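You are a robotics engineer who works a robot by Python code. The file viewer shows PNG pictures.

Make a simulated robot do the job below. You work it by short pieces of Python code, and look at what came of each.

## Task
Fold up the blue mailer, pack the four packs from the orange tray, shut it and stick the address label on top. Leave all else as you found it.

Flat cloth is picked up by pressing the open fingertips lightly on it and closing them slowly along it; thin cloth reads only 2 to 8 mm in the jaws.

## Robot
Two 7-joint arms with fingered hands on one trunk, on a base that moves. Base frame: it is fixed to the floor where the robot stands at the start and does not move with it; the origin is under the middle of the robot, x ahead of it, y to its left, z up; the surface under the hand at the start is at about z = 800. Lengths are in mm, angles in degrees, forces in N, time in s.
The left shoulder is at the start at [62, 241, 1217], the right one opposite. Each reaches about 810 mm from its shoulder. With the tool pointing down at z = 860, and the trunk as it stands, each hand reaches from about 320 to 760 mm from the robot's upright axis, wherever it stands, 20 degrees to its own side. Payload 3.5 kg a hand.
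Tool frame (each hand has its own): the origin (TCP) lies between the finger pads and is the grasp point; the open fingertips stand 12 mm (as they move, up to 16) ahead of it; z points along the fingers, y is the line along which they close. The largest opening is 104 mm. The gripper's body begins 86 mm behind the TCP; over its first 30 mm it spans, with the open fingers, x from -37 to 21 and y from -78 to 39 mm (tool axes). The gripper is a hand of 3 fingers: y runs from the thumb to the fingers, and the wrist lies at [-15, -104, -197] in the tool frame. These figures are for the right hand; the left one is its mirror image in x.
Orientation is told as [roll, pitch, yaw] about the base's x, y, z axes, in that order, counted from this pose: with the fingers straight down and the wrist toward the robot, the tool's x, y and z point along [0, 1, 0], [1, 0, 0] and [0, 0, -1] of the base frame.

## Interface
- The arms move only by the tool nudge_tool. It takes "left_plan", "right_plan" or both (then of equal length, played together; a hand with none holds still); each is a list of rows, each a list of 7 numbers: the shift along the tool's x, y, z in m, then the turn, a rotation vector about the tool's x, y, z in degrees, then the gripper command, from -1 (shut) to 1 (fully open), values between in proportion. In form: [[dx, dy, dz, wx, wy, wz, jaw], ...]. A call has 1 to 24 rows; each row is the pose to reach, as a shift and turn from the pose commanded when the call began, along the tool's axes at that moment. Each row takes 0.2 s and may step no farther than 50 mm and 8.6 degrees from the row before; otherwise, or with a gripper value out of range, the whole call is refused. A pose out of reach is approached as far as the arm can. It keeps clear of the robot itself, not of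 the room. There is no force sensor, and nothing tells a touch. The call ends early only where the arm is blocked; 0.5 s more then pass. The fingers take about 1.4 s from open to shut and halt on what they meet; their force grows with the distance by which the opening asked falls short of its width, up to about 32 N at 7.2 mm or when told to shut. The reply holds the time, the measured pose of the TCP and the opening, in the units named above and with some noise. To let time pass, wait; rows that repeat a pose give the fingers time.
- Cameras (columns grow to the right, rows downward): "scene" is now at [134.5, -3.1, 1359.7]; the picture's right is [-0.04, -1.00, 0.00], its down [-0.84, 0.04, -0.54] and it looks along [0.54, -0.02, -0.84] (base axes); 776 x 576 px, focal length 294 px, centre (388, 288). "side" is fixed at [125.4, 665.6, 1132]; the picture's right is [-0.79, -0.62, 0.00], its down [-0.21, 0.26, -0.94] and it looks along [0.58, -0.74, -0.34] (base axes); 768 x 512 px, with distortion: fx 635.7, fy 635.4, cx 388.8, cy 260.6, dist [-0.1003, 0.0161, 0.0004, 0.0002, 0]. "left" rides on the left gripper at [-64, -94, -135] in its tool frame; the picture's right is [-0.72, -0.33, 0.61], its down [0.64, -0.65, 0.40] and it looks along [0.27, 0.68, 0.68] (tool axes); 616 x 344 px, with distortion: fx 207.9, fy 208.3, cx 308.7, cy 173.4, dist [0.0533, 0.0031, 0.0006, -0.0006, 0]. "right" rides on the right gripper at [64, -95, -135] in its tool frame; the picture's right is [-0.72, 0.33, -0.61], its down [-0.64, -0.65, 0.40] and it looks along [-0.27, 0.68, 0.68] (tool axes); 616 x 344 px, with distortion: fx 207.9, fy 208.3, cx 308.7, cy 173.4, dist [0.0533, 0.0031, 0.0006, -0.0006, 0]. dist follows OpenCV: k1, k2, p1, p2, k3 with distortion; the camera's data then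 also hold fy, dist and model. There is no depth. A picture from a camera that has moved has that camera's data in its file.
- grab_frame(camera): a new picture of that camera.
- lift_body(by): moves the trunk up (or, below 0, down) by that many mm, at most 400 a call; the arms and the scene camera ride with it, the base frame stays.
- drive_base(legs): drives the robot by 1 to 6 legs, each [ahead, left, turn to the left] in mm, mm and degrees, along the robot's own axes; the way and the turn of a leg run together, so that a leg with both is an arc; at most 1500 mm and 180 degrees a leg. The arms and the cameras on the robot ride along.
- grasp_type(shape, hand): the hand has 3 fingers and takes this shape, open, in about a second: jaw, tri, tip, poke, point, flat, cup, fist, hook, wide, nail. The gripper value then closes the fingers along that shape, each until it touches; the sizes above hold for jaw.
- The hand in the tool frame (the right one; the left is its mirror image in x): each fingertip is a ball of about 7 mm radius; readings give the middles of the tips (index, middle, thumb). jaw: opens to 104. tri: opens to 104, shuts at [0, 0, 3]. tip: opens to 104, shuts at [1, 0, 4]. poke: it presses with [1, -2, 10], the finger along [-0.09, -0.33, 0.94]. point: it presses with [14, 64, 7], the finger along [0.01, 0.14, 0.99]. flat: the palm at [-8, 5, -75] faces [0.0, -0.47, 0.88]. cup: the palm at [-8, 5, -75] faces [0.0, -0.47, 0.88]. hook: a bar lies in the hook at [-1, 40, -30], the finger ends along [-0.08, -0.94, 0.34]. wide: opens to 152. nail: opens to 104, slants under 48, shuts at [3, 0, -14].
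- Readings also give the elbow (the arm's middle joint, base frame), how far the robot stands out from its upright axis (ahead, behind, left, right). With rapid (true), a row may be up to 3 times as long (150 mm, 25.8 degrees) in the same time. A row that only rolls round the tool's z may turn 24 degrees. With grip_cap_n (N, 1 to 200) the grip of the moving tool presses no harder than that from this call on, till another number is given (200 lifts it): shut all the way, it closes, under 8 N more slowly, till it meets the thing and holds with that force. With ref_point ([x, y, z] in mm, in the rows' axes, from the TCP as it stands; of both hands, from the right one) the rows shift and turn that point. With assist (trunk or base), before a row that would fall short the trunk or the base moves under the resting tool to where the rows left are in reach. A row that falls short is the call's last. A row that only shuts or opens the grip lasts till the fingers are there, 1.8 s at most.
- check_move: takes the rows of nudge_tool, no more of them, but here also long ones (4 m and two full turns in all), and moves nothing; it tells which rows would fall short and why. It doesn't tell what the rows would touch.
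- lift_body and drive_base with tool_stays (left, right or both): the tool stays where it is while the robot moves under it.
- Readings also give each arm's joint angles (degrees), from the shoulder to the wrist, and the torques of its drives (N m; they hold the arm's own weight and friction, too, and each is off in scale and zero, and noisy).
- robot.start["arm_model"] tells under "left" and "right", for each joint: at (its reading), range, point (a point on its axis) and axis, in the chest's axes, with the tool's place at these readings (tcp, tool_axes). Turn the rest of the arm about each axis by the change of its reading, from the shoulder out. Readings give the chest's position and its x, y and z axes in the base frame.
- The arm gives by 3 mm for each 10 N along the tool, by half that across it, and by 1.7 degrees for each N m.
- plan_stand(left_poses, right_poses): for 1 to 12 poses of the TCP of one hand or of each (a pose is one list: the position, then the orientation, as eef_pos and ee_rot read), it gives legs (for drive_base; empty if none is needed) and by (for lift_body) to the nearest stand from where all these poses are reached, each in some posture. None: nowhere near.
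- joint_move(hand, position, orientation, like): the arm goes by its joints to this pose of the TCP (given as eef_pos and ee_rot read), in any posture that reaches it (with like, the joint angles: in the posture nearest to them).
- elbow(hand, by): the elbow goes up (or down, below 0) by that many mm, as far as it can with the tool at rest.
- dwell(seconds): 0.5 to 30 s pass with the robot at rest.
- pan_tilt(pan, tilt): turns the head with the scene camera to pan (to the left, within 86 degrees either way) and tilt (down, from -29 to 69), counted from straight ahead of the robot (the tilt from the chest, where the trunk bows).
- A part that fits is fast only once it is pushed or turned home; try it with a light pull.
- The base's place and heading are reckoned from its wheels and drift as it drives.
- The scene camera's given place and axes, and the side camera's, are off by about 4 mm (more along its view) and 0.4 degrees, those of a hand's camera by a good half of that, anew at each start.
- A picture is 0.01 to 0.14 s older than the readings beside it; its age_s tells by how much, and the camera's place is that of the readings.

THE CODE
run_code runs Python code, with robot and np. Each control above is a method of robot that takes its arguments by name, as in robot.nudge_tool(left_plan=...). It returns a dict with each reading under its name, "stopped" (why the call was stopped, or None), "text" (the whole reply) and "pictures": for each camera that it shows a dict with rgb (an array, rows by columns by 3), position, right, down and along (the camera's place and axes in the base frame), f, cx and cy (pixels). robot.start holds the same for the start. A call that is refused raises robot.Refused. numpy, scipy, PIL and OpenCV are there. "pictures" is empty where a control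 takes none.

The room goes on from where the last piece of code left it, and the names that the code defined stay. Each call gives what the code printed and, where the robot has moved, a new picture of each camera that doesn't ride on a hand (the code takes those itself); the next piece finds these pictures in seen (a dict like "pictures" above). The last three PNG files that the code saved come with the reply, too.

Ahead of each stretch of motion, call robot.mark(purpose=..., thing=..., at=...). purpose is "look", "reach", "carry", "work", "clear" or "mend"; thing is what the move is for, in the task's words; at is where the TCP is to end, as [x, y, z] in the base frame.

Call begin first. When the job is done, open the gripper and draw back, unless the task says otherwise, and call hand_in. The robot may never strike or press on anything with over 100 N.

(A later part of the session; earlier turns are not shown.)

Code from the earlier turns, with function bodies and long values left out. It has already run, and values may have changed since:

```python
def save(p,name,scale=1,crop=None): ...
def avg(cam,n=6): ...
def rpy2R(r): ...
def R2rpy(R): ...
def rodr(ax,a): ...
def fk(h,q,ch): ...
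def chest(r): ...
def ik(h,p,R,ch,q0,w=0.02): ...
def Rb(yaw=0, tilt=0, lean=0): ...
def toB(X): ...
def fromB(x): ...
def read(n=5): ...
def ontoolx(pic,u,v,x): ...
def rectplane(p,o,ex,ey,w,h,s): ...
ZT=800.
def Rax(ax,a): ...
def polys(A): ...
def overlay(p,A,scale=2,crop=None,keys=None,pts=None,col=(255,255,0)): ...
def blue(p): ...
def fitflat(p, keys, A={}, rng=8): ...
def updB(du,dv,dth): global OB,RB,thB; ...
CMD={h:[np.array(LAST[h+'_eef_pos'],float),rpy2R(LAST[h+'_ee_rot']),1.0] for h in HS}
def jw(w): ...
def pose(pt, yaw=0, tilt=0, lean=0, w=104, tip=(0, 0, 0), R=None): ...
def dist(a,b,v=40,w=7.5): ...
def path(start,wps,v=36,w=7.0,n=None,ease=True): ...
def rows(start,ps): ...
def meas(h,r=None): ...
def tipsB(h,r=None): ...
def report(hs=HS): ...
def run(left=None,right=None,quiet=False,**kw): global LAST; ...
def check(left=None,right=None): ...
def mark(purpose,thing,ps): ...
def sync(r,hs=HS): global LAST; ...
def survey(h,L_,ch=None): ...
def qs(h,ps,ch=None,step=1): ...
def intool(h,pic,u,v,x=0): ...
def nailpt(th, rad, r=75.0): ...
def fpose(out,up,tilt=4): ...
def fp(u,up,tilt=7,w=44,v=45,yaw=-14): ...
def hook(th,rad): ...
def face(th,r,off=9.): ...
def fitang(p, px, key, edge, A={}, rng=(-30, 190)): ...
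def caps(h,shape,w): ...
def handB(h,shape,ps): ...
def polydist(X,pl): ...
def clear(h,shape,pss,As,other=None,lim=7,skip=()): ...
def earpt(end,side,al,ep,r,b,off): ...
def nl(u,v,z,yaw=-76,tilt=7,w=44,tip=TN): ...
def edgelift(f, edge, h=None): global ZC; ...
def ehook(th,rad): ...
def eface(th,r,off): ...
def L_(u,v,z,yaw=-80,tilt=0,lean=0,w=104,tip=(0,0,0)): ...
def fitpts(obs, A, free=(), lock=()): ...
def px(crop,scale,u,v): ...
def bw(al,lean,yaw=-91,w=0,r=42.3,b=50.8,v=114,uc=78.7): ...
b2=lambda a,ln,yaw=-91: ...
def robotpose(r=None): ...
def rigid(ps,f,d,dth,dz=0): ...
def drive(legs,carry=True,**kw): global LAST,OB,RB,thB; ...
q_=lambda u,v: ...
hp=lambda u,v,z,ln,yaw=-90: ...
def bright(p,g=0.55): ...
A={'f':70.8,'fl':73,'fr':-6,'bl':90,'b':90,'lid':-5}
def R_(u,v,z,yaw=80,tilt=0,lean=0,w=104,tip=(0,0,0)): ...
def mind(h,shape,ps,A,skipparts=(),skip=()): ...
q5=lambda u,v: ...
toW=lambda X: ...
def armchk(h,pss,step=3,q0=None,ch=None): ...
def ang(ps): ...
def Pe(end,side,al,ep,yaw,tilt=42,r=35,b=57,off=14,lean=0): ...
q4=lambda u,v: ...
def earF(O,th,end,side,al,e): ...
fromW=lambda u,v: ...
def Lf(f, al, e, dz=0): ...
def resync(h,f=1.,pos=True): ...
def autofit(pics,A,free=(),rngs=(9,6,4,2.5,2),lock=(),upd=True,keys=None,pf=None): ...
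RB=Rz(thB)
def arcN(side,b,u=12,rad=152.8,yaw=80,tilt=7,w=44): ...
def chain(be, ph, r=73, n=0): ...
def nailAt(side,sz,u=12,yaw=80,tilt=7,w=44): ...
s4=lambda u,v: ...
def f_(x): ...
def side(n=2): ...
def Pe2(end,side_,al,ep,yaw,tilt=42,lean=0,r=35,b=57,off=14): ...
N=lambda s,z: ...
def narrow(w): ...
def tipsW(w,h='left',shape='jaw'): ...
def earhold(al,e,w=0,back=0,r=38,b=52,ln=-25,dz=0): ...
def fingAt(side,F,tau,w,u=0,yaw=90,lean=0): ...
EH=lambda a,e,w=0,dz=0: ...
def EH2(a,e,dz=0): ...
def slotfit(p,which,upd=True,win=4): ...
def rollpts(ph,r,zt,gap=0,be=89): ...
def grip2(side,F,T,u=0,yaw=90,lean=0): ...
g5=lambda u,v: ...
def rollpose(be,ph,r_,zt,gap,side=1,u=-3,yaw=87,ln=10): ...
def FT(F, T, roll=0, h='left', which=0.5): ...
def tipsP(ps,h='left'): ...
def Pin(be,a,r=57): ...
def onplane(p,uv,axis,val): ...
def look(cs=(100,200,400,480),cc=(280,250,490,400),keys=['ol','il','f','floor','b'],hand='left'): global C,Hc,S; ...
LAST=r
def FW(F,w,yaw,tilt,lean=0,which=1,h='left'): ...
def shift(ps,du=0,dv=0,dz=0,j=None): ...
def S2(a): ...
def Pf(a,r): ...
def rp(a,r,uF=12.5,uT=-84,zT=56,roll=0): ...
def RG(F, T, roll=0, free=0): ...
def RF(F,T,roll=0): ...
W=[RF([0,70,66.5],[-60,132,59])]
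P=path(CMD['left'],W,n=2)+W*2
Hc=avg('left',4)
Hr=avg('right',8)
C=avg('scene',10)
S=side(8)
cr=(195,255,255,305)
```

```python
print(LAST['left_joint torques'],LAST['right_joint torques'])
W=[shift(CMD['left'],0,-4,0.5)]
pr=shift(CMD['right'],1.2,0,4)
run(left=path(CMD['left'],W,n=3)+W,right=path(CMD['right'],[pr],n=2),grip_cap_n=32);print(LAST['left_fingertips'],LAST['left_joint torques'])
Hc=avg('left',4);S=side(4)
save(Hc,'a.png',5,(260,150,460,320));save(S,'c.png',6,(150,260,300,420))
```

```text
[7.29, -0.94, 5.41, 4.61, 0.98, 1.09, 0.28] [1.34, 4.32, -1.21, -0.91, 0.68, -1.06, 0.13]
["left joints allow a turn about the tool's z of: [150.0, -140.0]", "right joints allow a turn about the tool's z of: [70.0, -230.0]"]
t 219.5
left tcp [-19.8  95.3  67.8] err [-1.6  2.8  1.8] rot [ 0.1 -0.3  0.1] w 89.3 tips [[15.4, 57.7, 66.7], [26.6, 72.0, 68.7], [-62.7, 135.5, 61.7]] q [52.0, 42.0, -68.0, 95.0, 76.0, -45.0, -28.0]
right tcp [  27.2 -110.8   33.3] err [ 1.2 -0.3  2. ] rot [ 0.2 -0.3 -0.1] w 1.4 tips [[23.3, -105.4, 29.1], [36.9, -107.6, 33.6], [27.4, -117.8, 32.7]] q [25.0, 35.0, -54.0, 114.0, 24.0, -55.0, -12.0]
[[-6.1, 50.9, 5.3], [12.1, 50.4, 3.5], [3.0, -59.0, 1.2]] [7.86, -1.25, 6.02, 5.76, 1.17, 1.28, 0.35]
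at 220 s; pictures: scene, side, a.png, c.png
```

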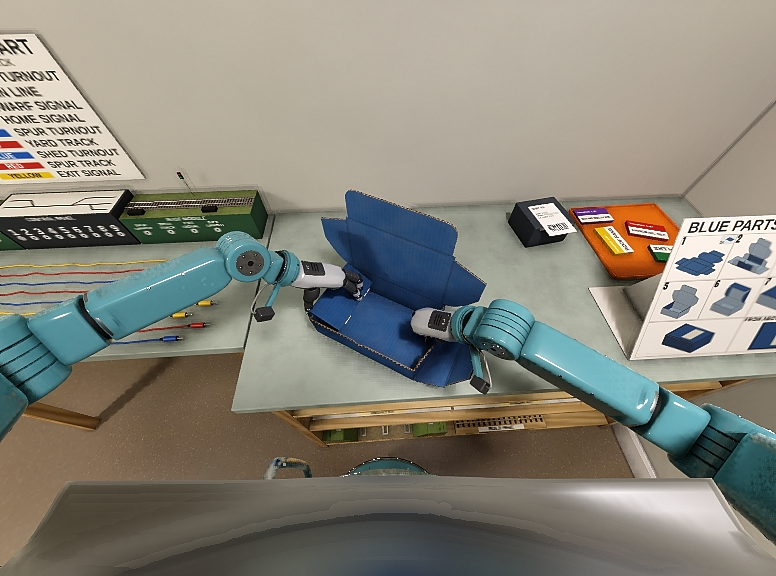

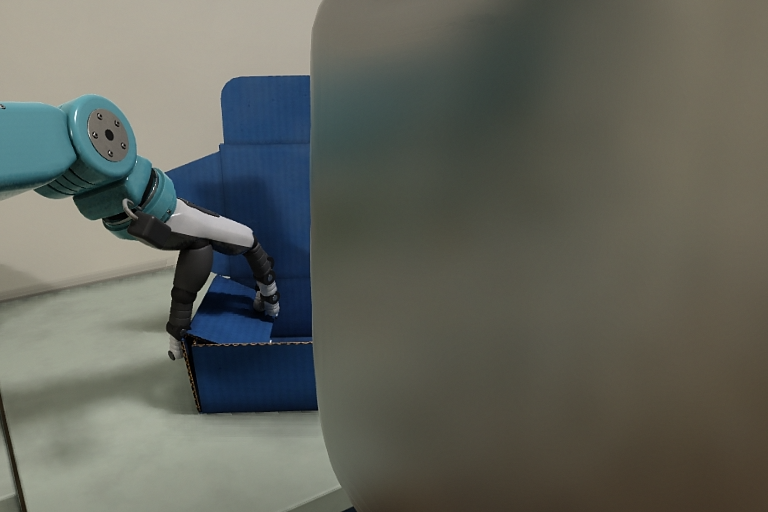

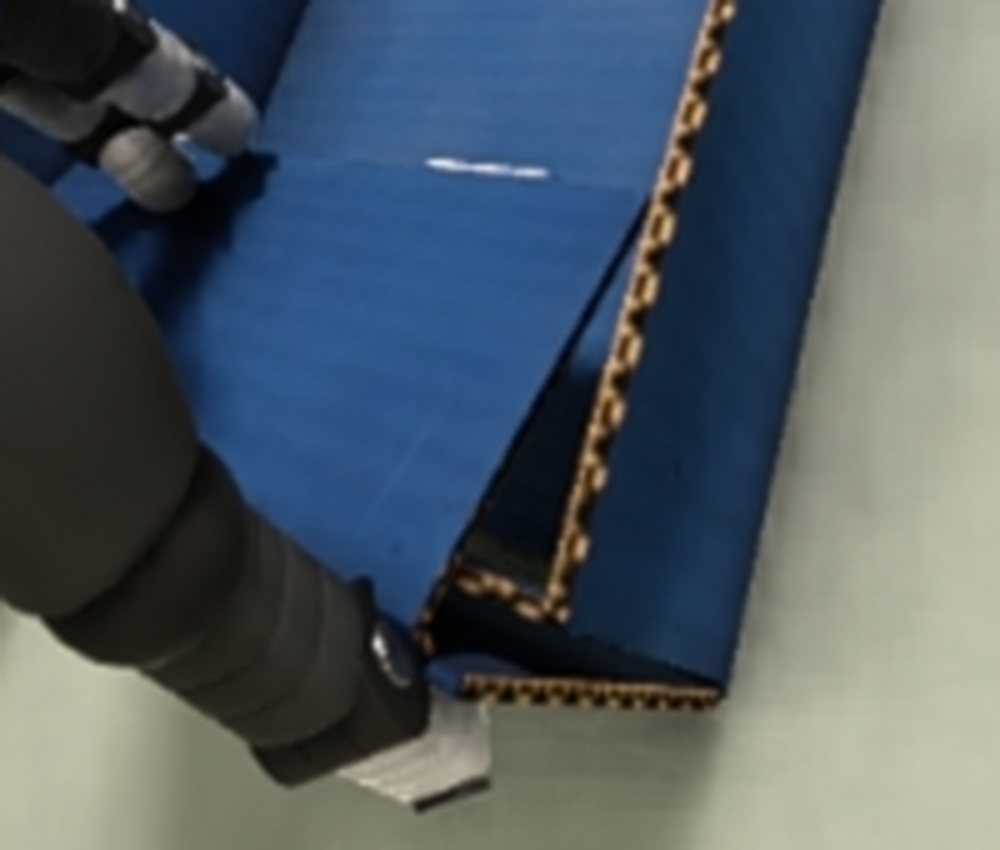

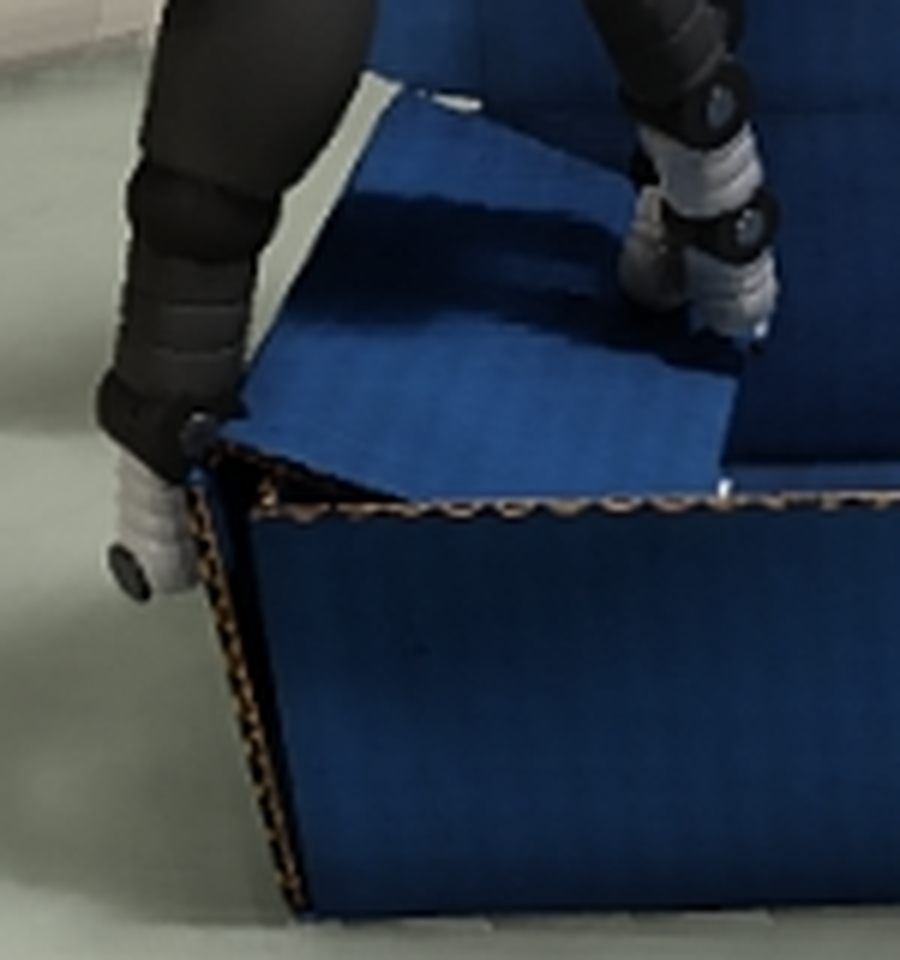

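```python
updB(-0.3,-1.3,0)
def rotB(ps,pt,axis,deg):
    R=RB@Rax(axis,deg)@RB.T;o=fromB([pt[0],pt[1],pt[2]+ZT]);return [o+R@(ps[0]-o),R@ps[1],ps[2]]
resync('right',1.0)
pr=rotB(CMD['right'],(76,0,1.5),[0,1,0],4.5);pr=shift(pr,0,0,0.5);print(RB.T@(pr[0]-CMD['right'][0]))
W=[shift(CMD['left'],0,2.5,0)]
mark('mend','back wall of the mailer',[pr])
run(left=path(CMD['left'],W,n=2)+W*3,right=path(CMD['right'],[pr],n=4));print(LAST['left_fingertips'],LAST['left_joint torques'])
Hc=avg('left',4);S=side(4)
save(Hc,'a.png',5,(260,150,460,320));save(S,'c.png',6,(150,260,300,420))
```

```text
B [542.5 238.1   0. ] -48.4
[2.64437087e+00 2.62234046e-14 4.20373293e+00]
["left joints allow a turn about the tool's z of: [150.0, -140.0]", "right joints allow a turn about the tool's z of: [80.0, -220.0]"]
t 221.0
left tcp [-17.8  96.9  67.9] err [0.1 0.5 1.9] rot [-0.2 -0.4 -0.2] w 88.4 tips [[16.1, 60.1, 68.3], [28.2, 72.1, 67.9], [-57.8, 133.7, 60.1]] q [52.0, 41.0, -68.0, 94.0, 76.0, -45.0, -29.0]
right tcp [  29.6 -110.1   35.6] err [-0.6 -0.7 -1.9] rot [-0.1 -0.1  0.1] w 1.3 tips [[25.3, -104.8, 31.7], [40.6, -106.4, 34.9], [29.2, -116.1, 33.4]] q [27.0, 36.0, -54.0, 112.0, 32.0, -55.0, -14.0]
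[[-6.0, 49.5, 3.9], [11.0, 50.9, 4.5], [2.0, -54.8, 3.1]] [8.18, 2.65, 6.54, 2.15, 0.17, 0.72, 0.05]
at 221 s; pictures: scene, side, a.png, c.png
```

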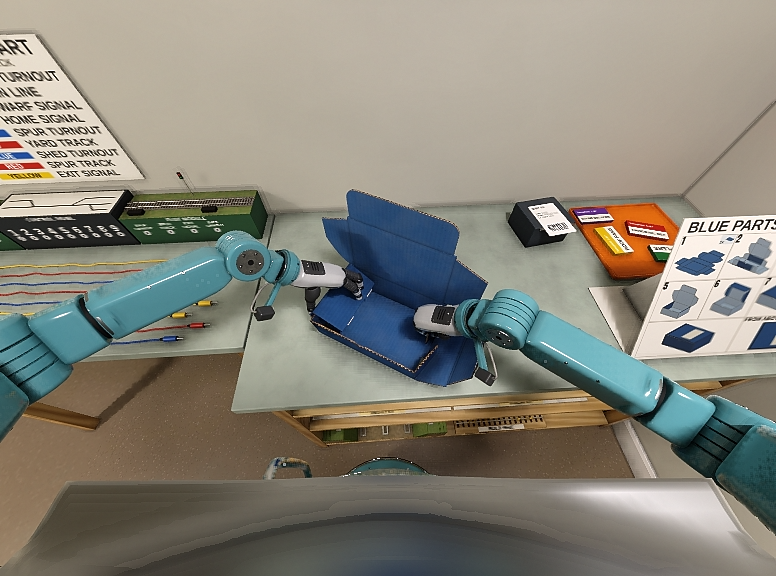

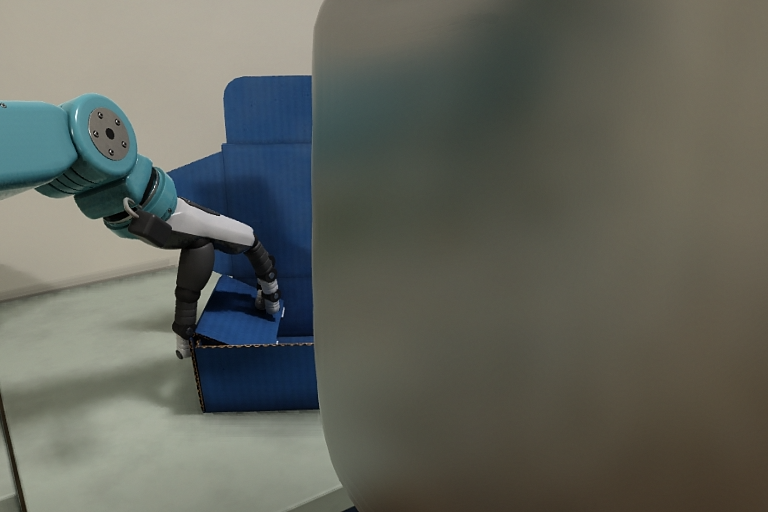

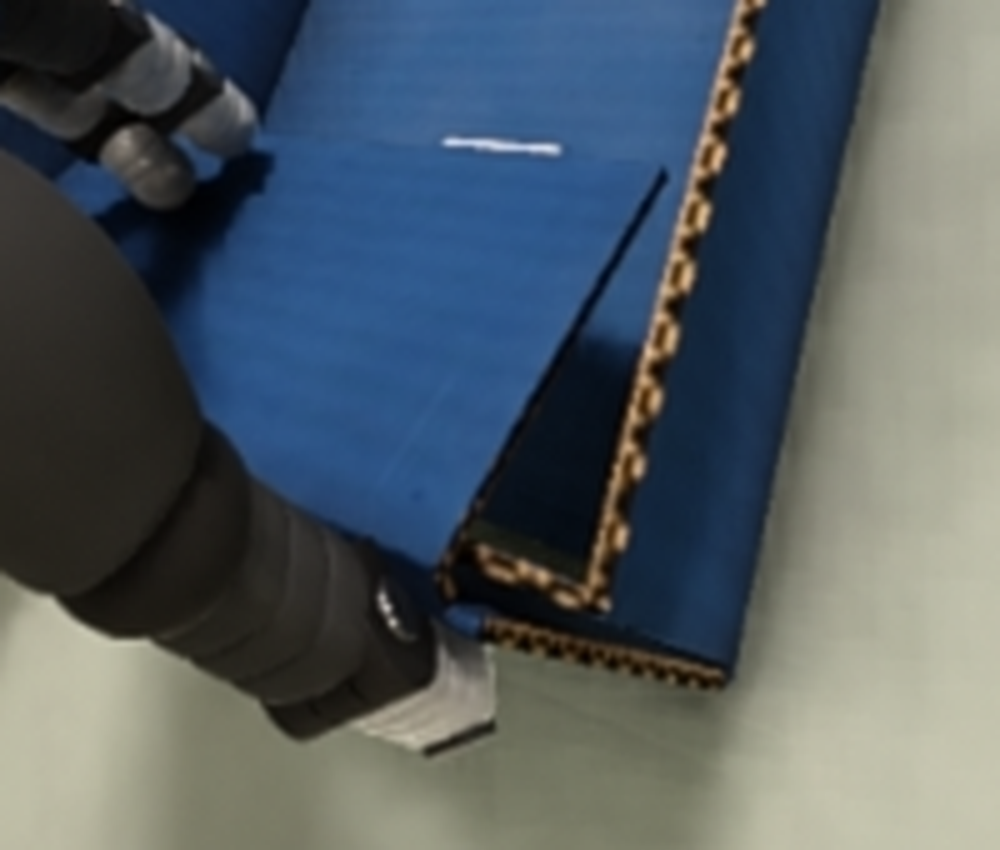

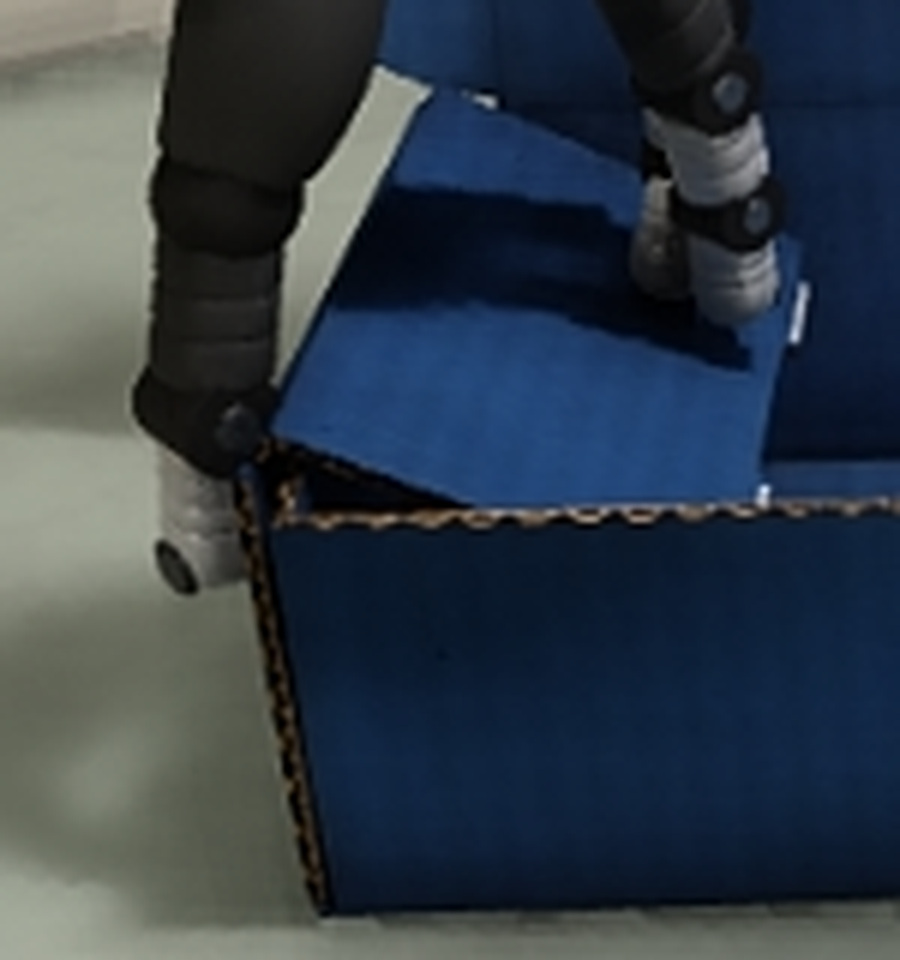

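```python
C=avg('scene',6)
A.update(ol=88,il=117,b=87,f=84,fr=80)
updB(0,-2.8,0)
save(overlay(S,A,6,(150,260,300,420),keys=['ol','il','f','floor','b']),'a.png');save(overlay(C,A,5,(280,240,500,400),keys=['ol','il','f','floor','b','dr','lid']),'b.png')
report()
def FA(F,T,roll=0,h='left',fi=1):
    # like RF, with the fingertips as they read now
    tp=np.array(LAST[h+'_fingertips']);f,t=tp[fi],tp[2];Dd=np.linalg.norm(f-t)
    F=np.array(F,float);T=np.array(T,float);F[0]=T[0]+np.sqrt(Dd**2-((T[1:]-F[1:])**2).sum());e=(F-T)/Dd
    R=Rb(np.degrees(np.arctan2(e[1],e[0])),np.degrees(np.arcsin(e[2])),0)
    a=R@(f-t)/Dd;ax=np.cross(a,e);s=np.linalg.norm(ax);R=Rax(e,roll)@Rax(ax/s,np.degrees(np.arcsin(s)))@R
    p=pose(F,tip=f,R=R);p[2]=CMD[h][2];return p
W=[FA([0,76.5,57],[-59,135.5,57],-2),FA([0,81,47],[-60,135,53],-4)]
for p in W: print(ang(p),tipsP(p).tolist())
A2=dict(A,il=140);clear('left','jaw',W,A2,lim=5)
```

```text
B [540.4 236.2   0. ] -48.4
left tcp [-17.8  99.7  67.9] err [0.1 0.5 1.9] rot [-0.2 -0.4 -0.2] w 88.4 tips [[16.1, 62.9, 68.3], [28.2, 74.9, 67.9], [-57.8, 136.5, 60.1]] q [52.0, 41.0, -68.0, 94.0, 76.0, -45.0, -29.0]
right tcp [  29.6 -107.3   35.6] err [-0.6 -0.7 -1.9] rot [-0.1 -0.1  0.1] w 1.3 tips [[25.3, -102.0, 31.7], [40.6, -103.6, 34.9], [29.2, -113.3, 33.4]] q [27.0, 36.0, -54.0, 112.0, 32.0, -55.0, -14.0]
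[-38.6   0.9  -2. ] [[21.1, 61.2, 59.1], [32.4, 74.6, 58.1], [-60.5, 134.2, 58.0]]
[-35.5  -2.1  -4.2] [[24.1, 65.3, 49.5], [34.5, 79.3, 47.8], [-61.4, 133.6, 54.1]]
0 fl:thumb 5, ol:thumb -1
1 fl:thumb 4, ol:thumb -1, il:middletip -2
at 221 s; pictures: a.png, b.png
```

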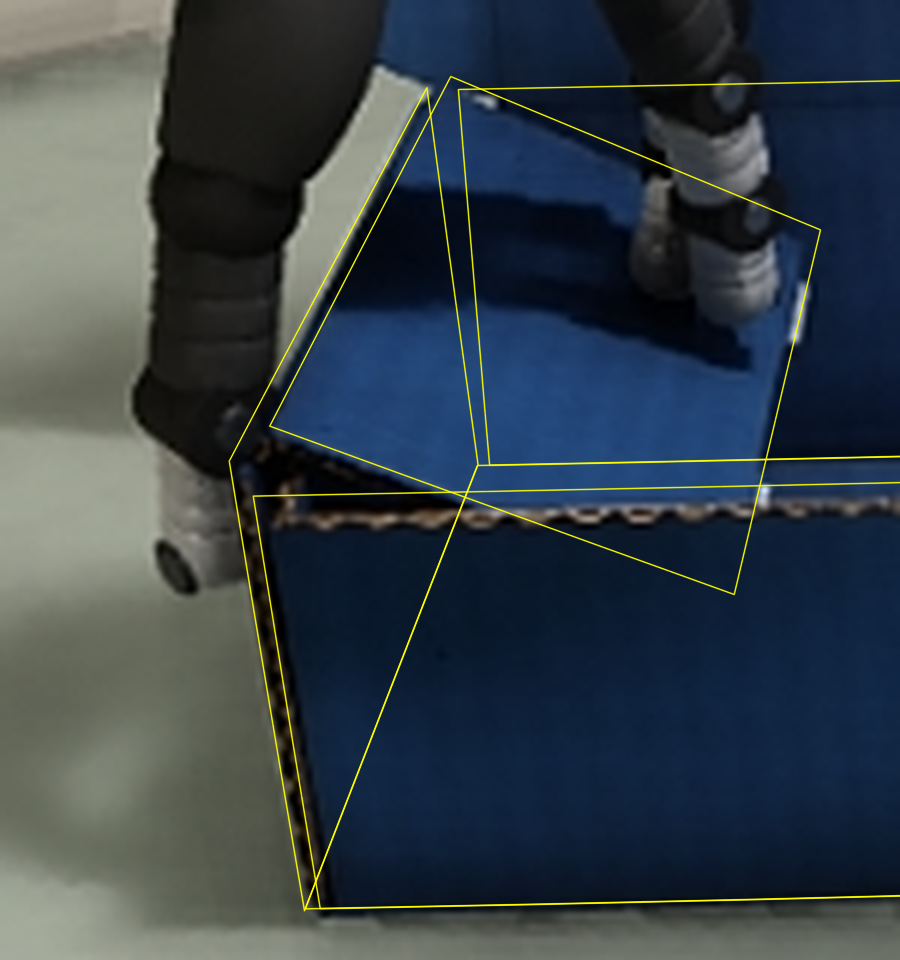

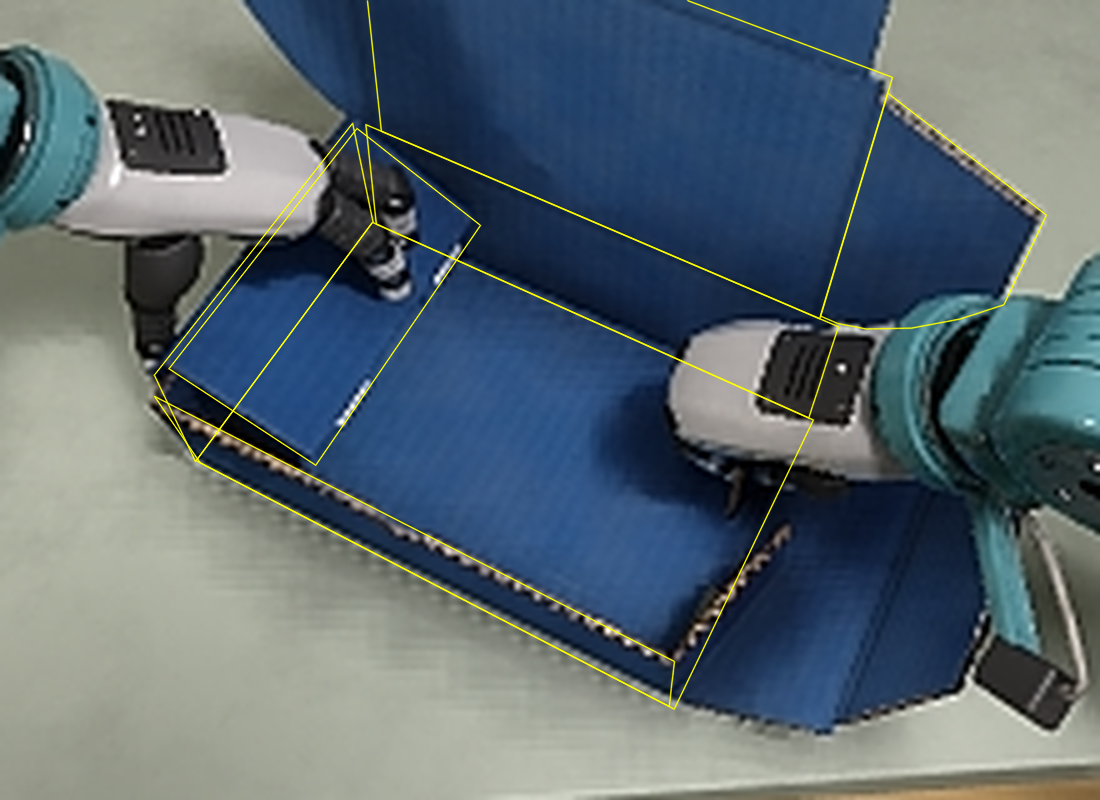

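```python
P=path(CMD['left'],W,v=7,w=4)
mark('work','left side wall of the mailer',P)
run(left=P,grip_cap_n=12);print(LAST['left_fingertips'],LAST['left_joint torques'])
Hc=avg('left',4);S=side(4);Hr=avg('right',4)
save(Hc,'a.png',5,(260,150,460,320));save(S,'c.png',6,(150,260,300,420));save(Hr,'b.png',5,(240,0,440,170))
```

```text
["left joints allow a turn about the tool's z of: [80.0, -120.0]"]
t 222.4
left tcp [-15.5 101.1  58. ] err [ 0.8 -0.6  3.8] rot [ 0.  -0.5 -0.5] w 84.4 tips [[19.4, 68.0, 53.2], [30.6, 79.7, 51.7], [-58.3, 132.2, 56.7]] q [54.0, 37.0, -70.0, 90.0, 74.0, -51.0, -21.0]
right tcp [  29.4 -107.5   35.5] err [-0.8 -0.9 -2. ] rot [-0.1 -0.2  0.1] w 1.1 tips [[25.1, -102.2, 31.6], [40.4, -103.9, 34.8], [29.0, -113.6, 33.3]] q [27.0, 36.0, -54.0, 112.0, 32.0, -55.0, -14.0]
[[-6.1, 47.8, 3.8], [10.0, 50.0, 4.1], [0.3, -52.9, 2.9]] [7.29, 3.48, 5.23, 1.73, -0.36, 0.19, 0.07]
at 222 s; pictures: scene, side, a.png, c.png, b.png
```

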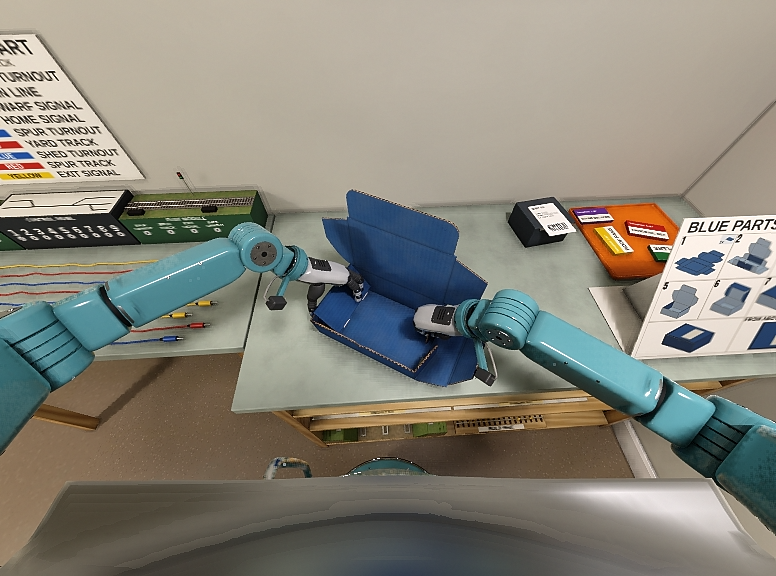

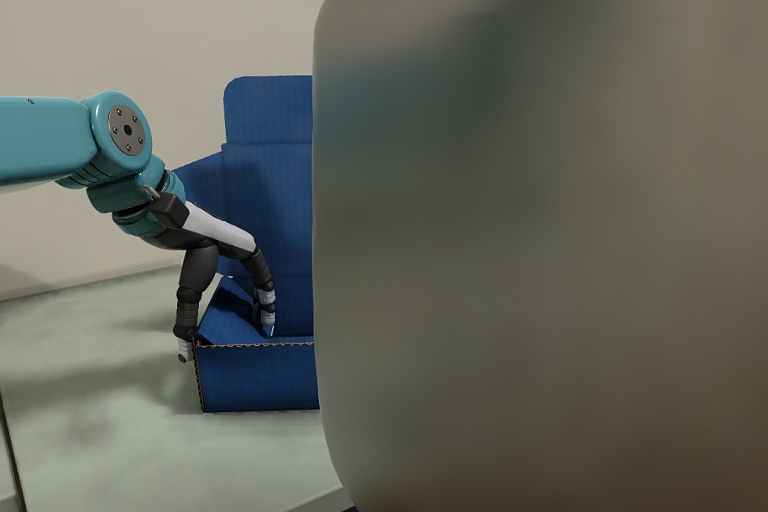

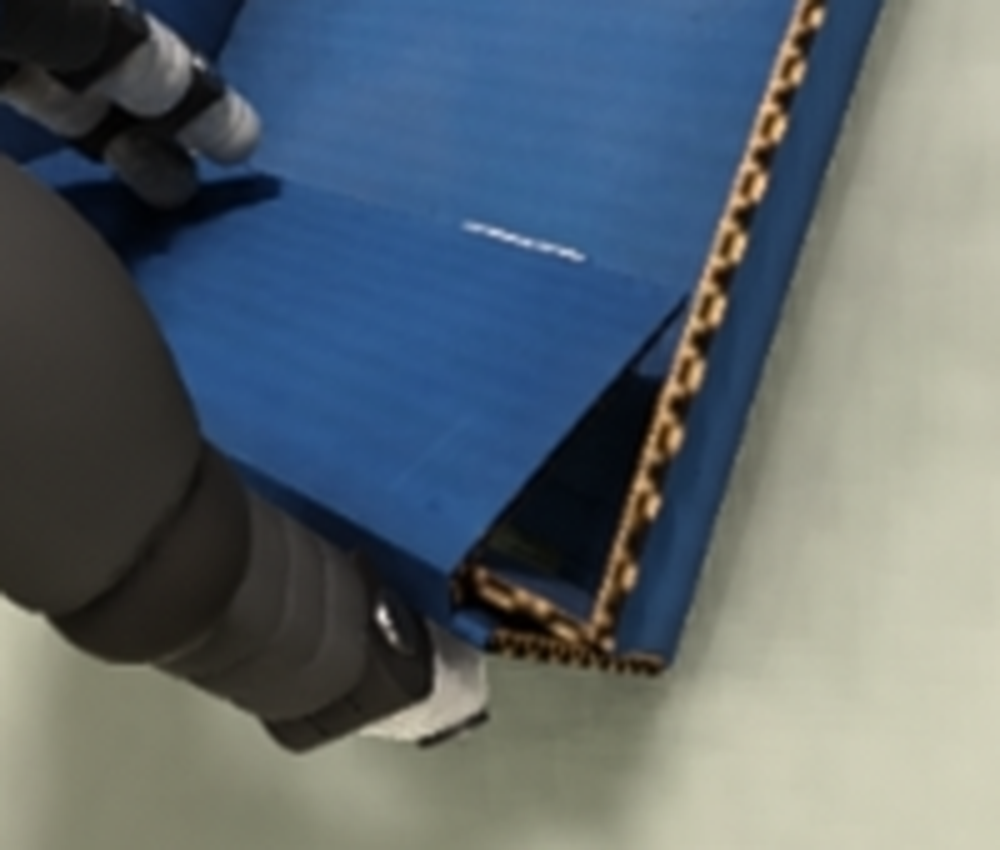

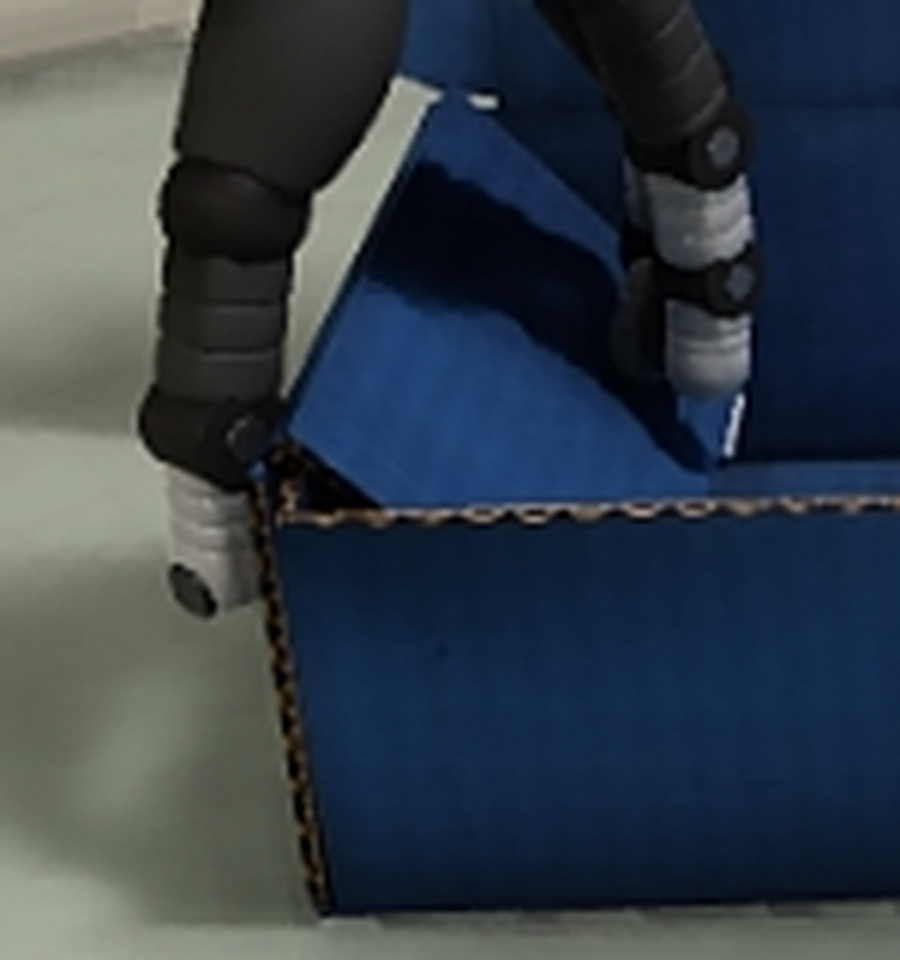

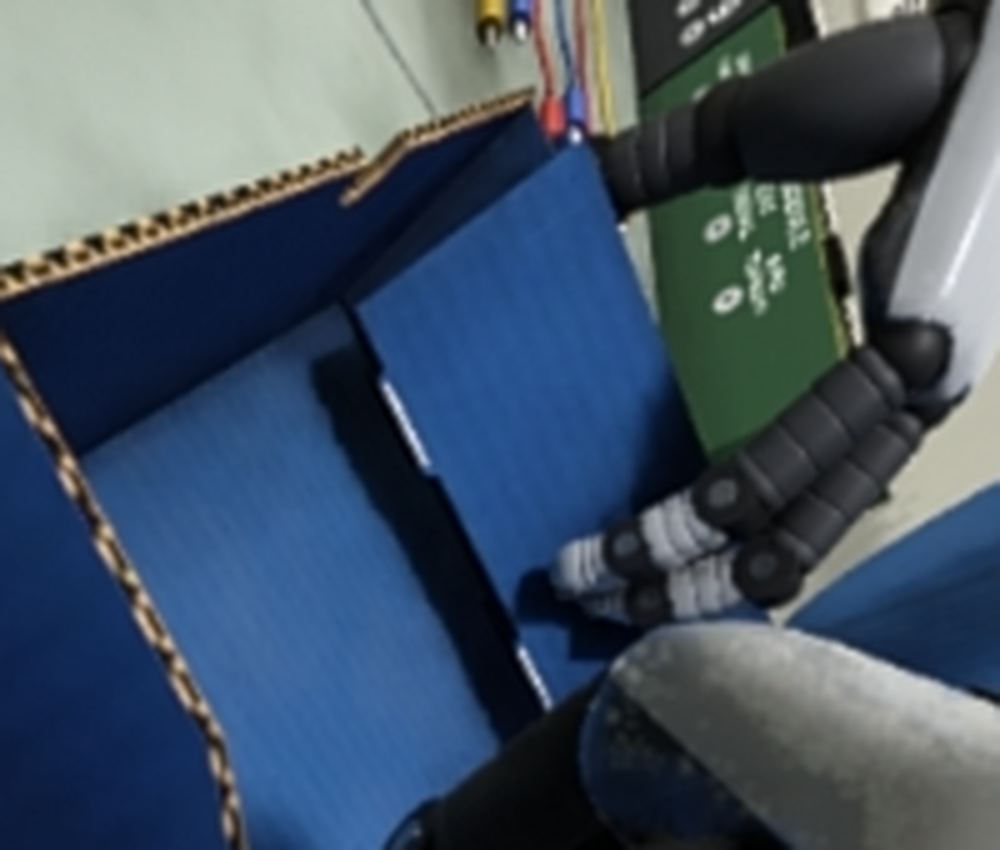

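```python
W=[FT([22,84,46.5],[-40,133.5,54],-2,which=1),FT([14,92,39.5],[-18,132.5,49],-1,which=1),FT([9.5,99,36.5],[-6,131.5,43],0,which=1)]
for p in W: print(ang(p),round((p[2]+1)*52),tipsP(p).tolist())
As=[dict(A,ol=90,il=90+a) for a in (50,63,76)]
clear('left','jaw',W,As,lim=4)
st=[CMD['left'][0],CMD['left'][1],jw(85)]
P=path(st,W,v=12,w=5.5,ease=False);print([round((p[2]+1)*52,1) for p in P]);armchk('left',P,3)
```

```text
[-46.9  -4.8  -2.7] 64 [[9.2, 72.0, 47.0], [22.0, 84.0, 46.5], [-40.0, 133.5, 54.0]]
[-64.3  -9.3  -3.2] 36 [[-1.5, 84.4, 40.2], [14.0, 92.0, 39.5], [-18.0, 132.5, 49.0]]
[-82.5  -8.5  -3. ] 20 [[-7.5, 96.6, 37.2], [9.5, 99.0, 36.5], [-6.0, 131.5, 43.0]]
0 il:middletip -7
1 ol:thumbtip 4, il:middletip -7
2 ol:thumbtip 3, il:middletip -4
[75.3, 66.0, 57.0, 48.1, 40.2, 33.8, 28.2, 23.5, 19.8]
0 [ 55.  36. -70.  87.  77. -53. -27.] 0.0 0.0 elbowW [-232.  562. 1105.] wristW [ -27.  378. 1056.] board 667
3 [ 59.  30. -72.  77.  84. -62. -47.] 0.0 0.0 elbowW [-210.  535. 1110.] wristW [   5.  363. 1058.] board 652
6 [ 62.  24. -73.  66.  89. -70. -66.] 0.0 0.0 elbowW [-193.  506. 1115.] wristW [  32.  351. 1056.] board 640
8 [ 63.  21. -73.  60.  91. -75. -79.] 0.0 0.0 elbowW [-186.  489. 1117.] wristW [  46.  346. 1053.] board 635
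at 222 s; pictures: none, as the robot has not moved
```

```python
mark('work','left side wall of the mailer',P)
run(left=P,grip_cap_n=12);print(LAST['left_fingertips'],LAST['left_joint torques'])
Hc=avg('left',4);S=side(4);Hr=avg('right',4)
save(Hc,'a.png',4,(220,100,470,320));save(S,'c.png',6,(150,260,300,420));save(Hr,'b.png',5,(240,0,440,170))
```

```text
["left joints allow a turn about the tool's z of: [30.0, -220.0]"]
t 224.7
left tcp [ -2.3 113.7  45.1] err [1.2 0.2 1.9] rot [-0.4 -0.2 -0.1] w 77.2 tips [[-3.9, 73.2, 35.4], [15.2, 72.4, 34.4], [-7.5, 155.9, 47.2]] q [63.0, 21.0, -72.0, 60.0, 91.0, -76.0, -79.0]
right tcp [  29.2 -107.3   35.5] err [-1.  -0.7 -2. ] rot [-0.1 -0.1  0.1] w 1.2 tips [[24.9, -102.0, 31.6], [40.2, -103.7, 34.8], [28.8, -113.4, 33.3]] q [27.0, 36.0, -54.0, 112.0, 32.0, -55.0, -14.0]
[[-6.7, 40.9, 4.3], [12.1, 44.3, 3.9], [0.5, -42.4, 3.9]] [10.21, 2.64, 4.12, 1.55, -0.42, -0.41, 0.12]
at 226 s; pictures: scene, side, a.png, c.png, b.png
```

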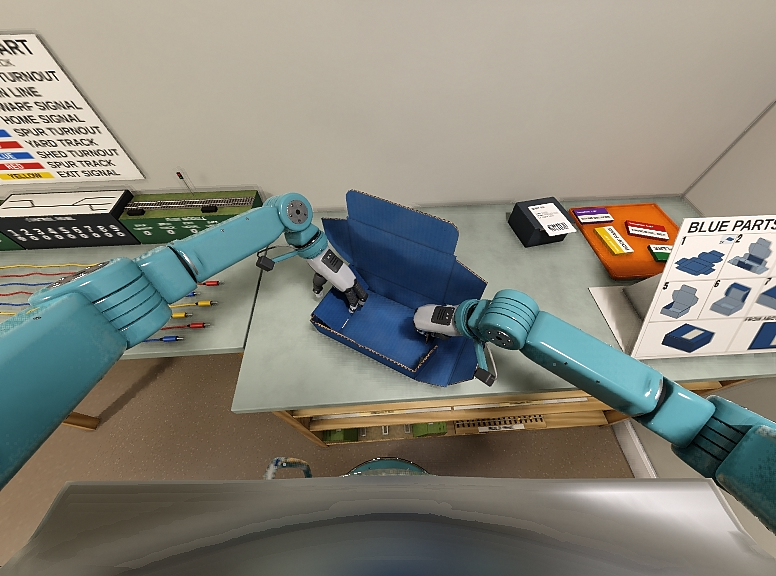

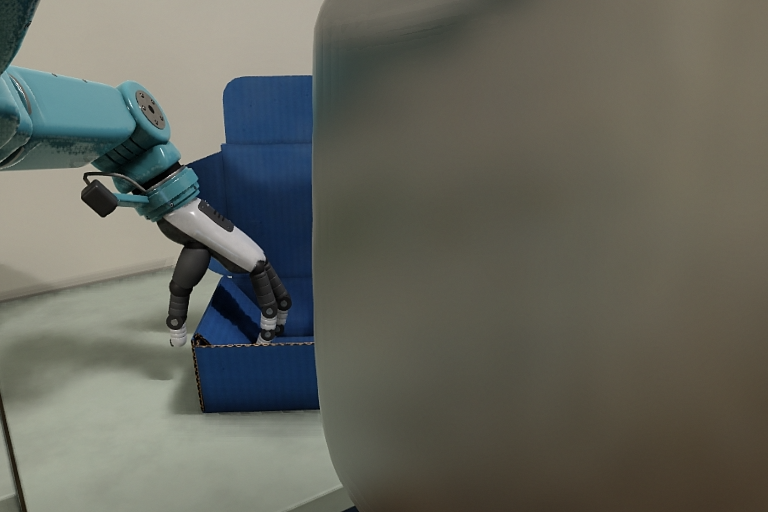

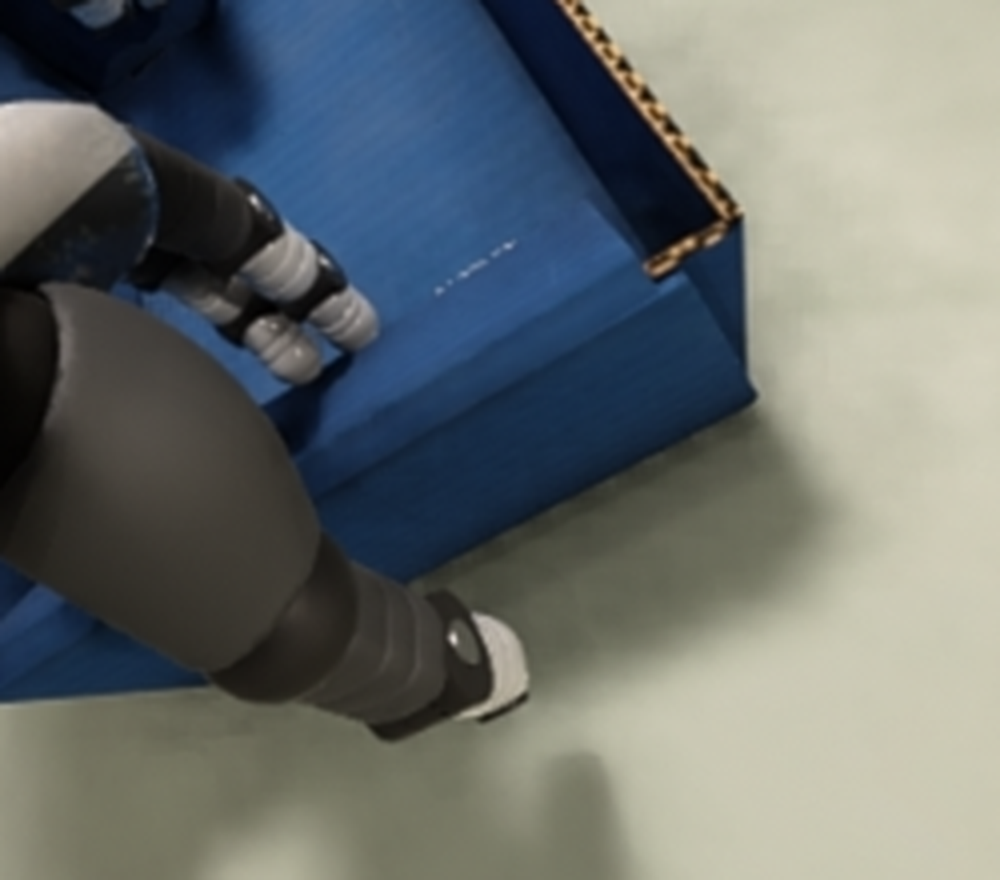

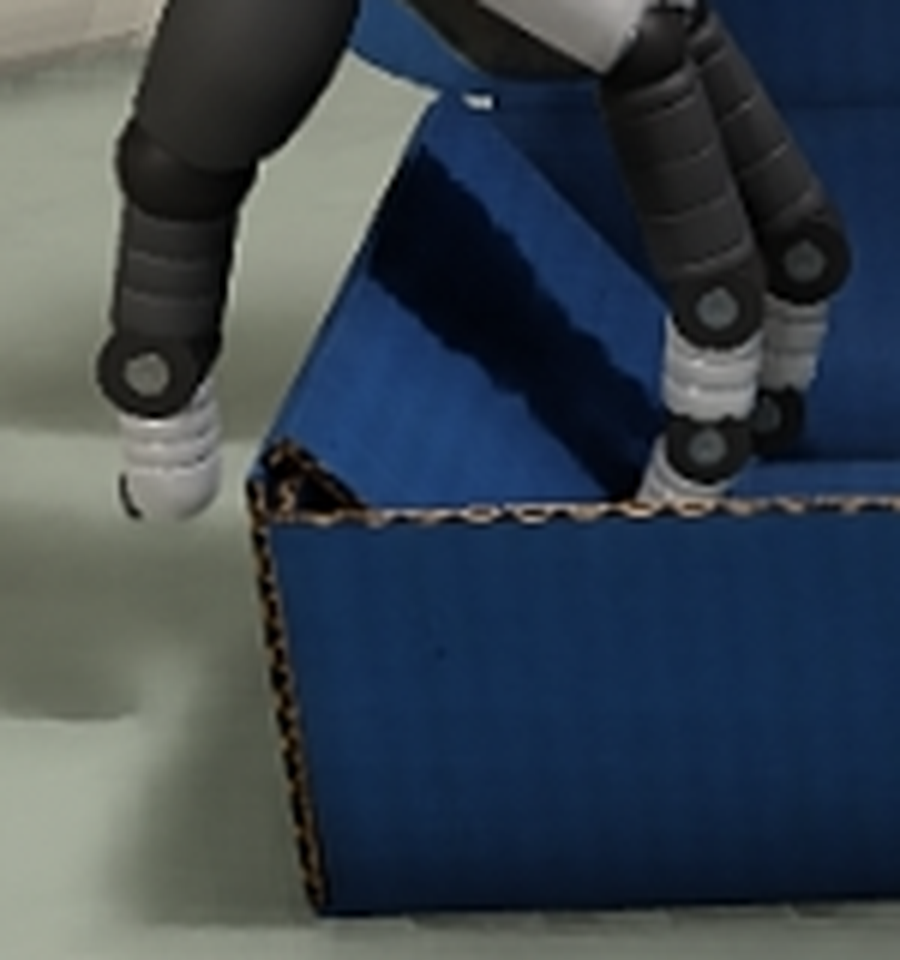

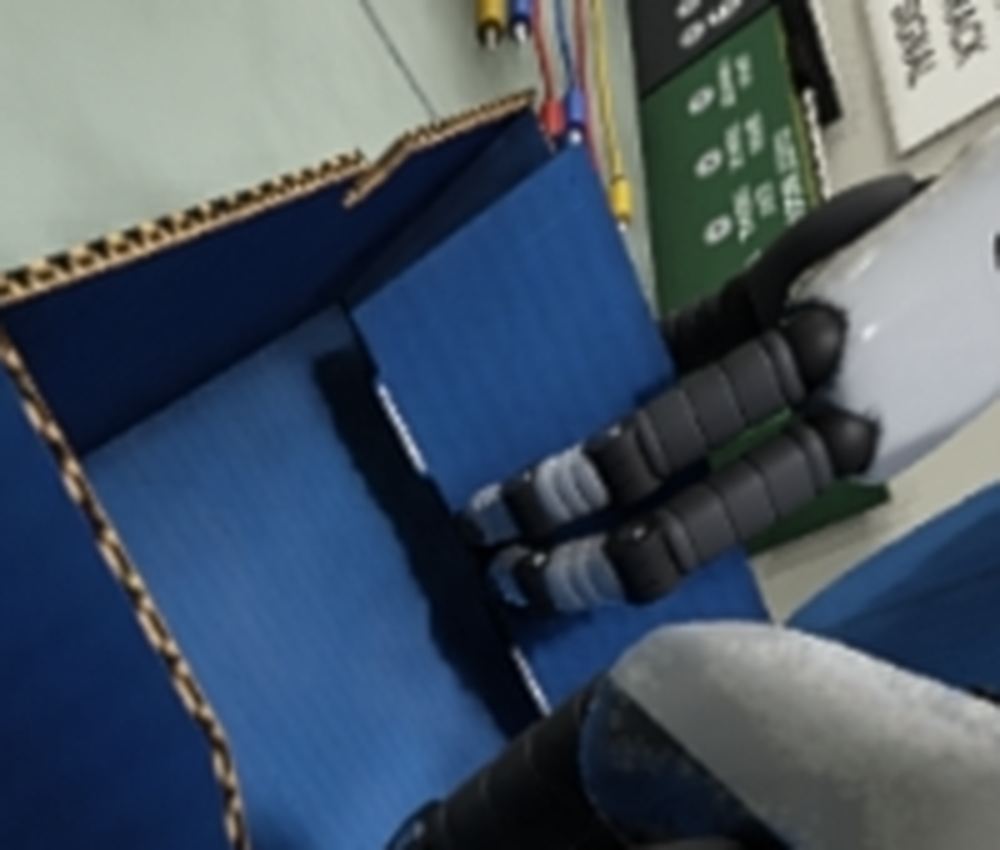

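```python
def FM(F,w,yaw,tilt,lean=0,h='left'): return FW(F,w,yaw,tilt,lean,0.5,h)
W=[FM([6,77,30],79,-88,-10,0),FM([6,86,25],79,-89,-12,0),FM([6,97,22],79,-89,-14,0)]
for p in W: print(ang(p),tipsP(p).tolist())
clear('left','jaw',W,[dict(A,ol=89,il=90+a) for a in (57,67,79)],lim=4)
st=[CMD['left'][0],CMD['left'][1],jw(79)]
P=path(st,W,v=7,w=4);armchk('left',P,3)
mark('work','left side wall of the mailer',P)
run(left=P,grip_cap_n=32);print(LAST['left_fingertips'],LAST['left_joint torques'])
Hc=avg('left',4);S=side(4);Hr=avg('right',4)
save(Hc,'a.png',4,(220,100,470,320));save(S,'c.png',6,(150,260,300,420));save(Hr,'b.png',5,(240,0,440,170))
```

```text
[-88. -10.   0.] [[-2.7, 76.8, 30.0], [14.7, 77.2, 30.0], [0.1, 168.6, 47.0]]
[-89. -12.   0.] [[-2.8, 85.9, 25.0], [14.8, 86.1, 25.0], [1.7, 177.0, 45.2]]
[-89. -14.   0.] [[-2.8, 96.9, 22.0], [14.8, 97.1, 22.0], [1.7, 187.3, 45.4]]
0 il:middletip -5
1 il:middletip -4
2 il:middletip -2
0 [ 63.  21. -73.  59.  91. -76. -81.] 0.0 0.0 elbowW [-185.  488. 1117.] wristW [  47.  345. 1053.] board 635
3 [ 64.  20. -74.  57.  89. -76. -87.] 0.0 0.0 elbowW [-182.  484. 1120.] wristW [  51.  345. 1052.] board 635
5 [ 65.  20. -75.  57.  87. -76. -87.] 0.0 0.0 elbowW [-182.  485. 1122.] wristW [  52.  348. 1053.] board 637
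["left joints allow a turn about the tool's z of: [30.0, -230.0]"]
t 227.9
left tcp [  3.1 136.6  40.9] err [ 0.6 -4.4  4.6] rot [-1.1 -0.3 -0.2] w 81.6 tips [[-1.9, 89.5, 27.4], [14.6, 88.3, 25.4], [2.7, 184.0, 48.7]] q [65.0, 20.0, -74.0, 57.0, 88.0, -76.0, -87.0]
right tcp [  29.7 -107.    36.4] err [-0.5 -0.3 -1.1] rot [0.  0.1 0.4] w 1.6 tips [[25.2, -101.9, 32.4], [38.8, -101.3, 36.4], [31.9, -112.6, 35.3]] q [27.0, 36.0, -54.0, 112.0, 32.0, -54.0, -14.0]
[[-5.7, 48.9, 2.6], [10.7, 50.7, 4.3], [0.3, -47.9, 3.0]] [9.87, 7.22, 2.76, -1.44, -2.81, -0.44, 0.0]
at 228 s; pictures: scene, side, a.png, c.png, b.png
```

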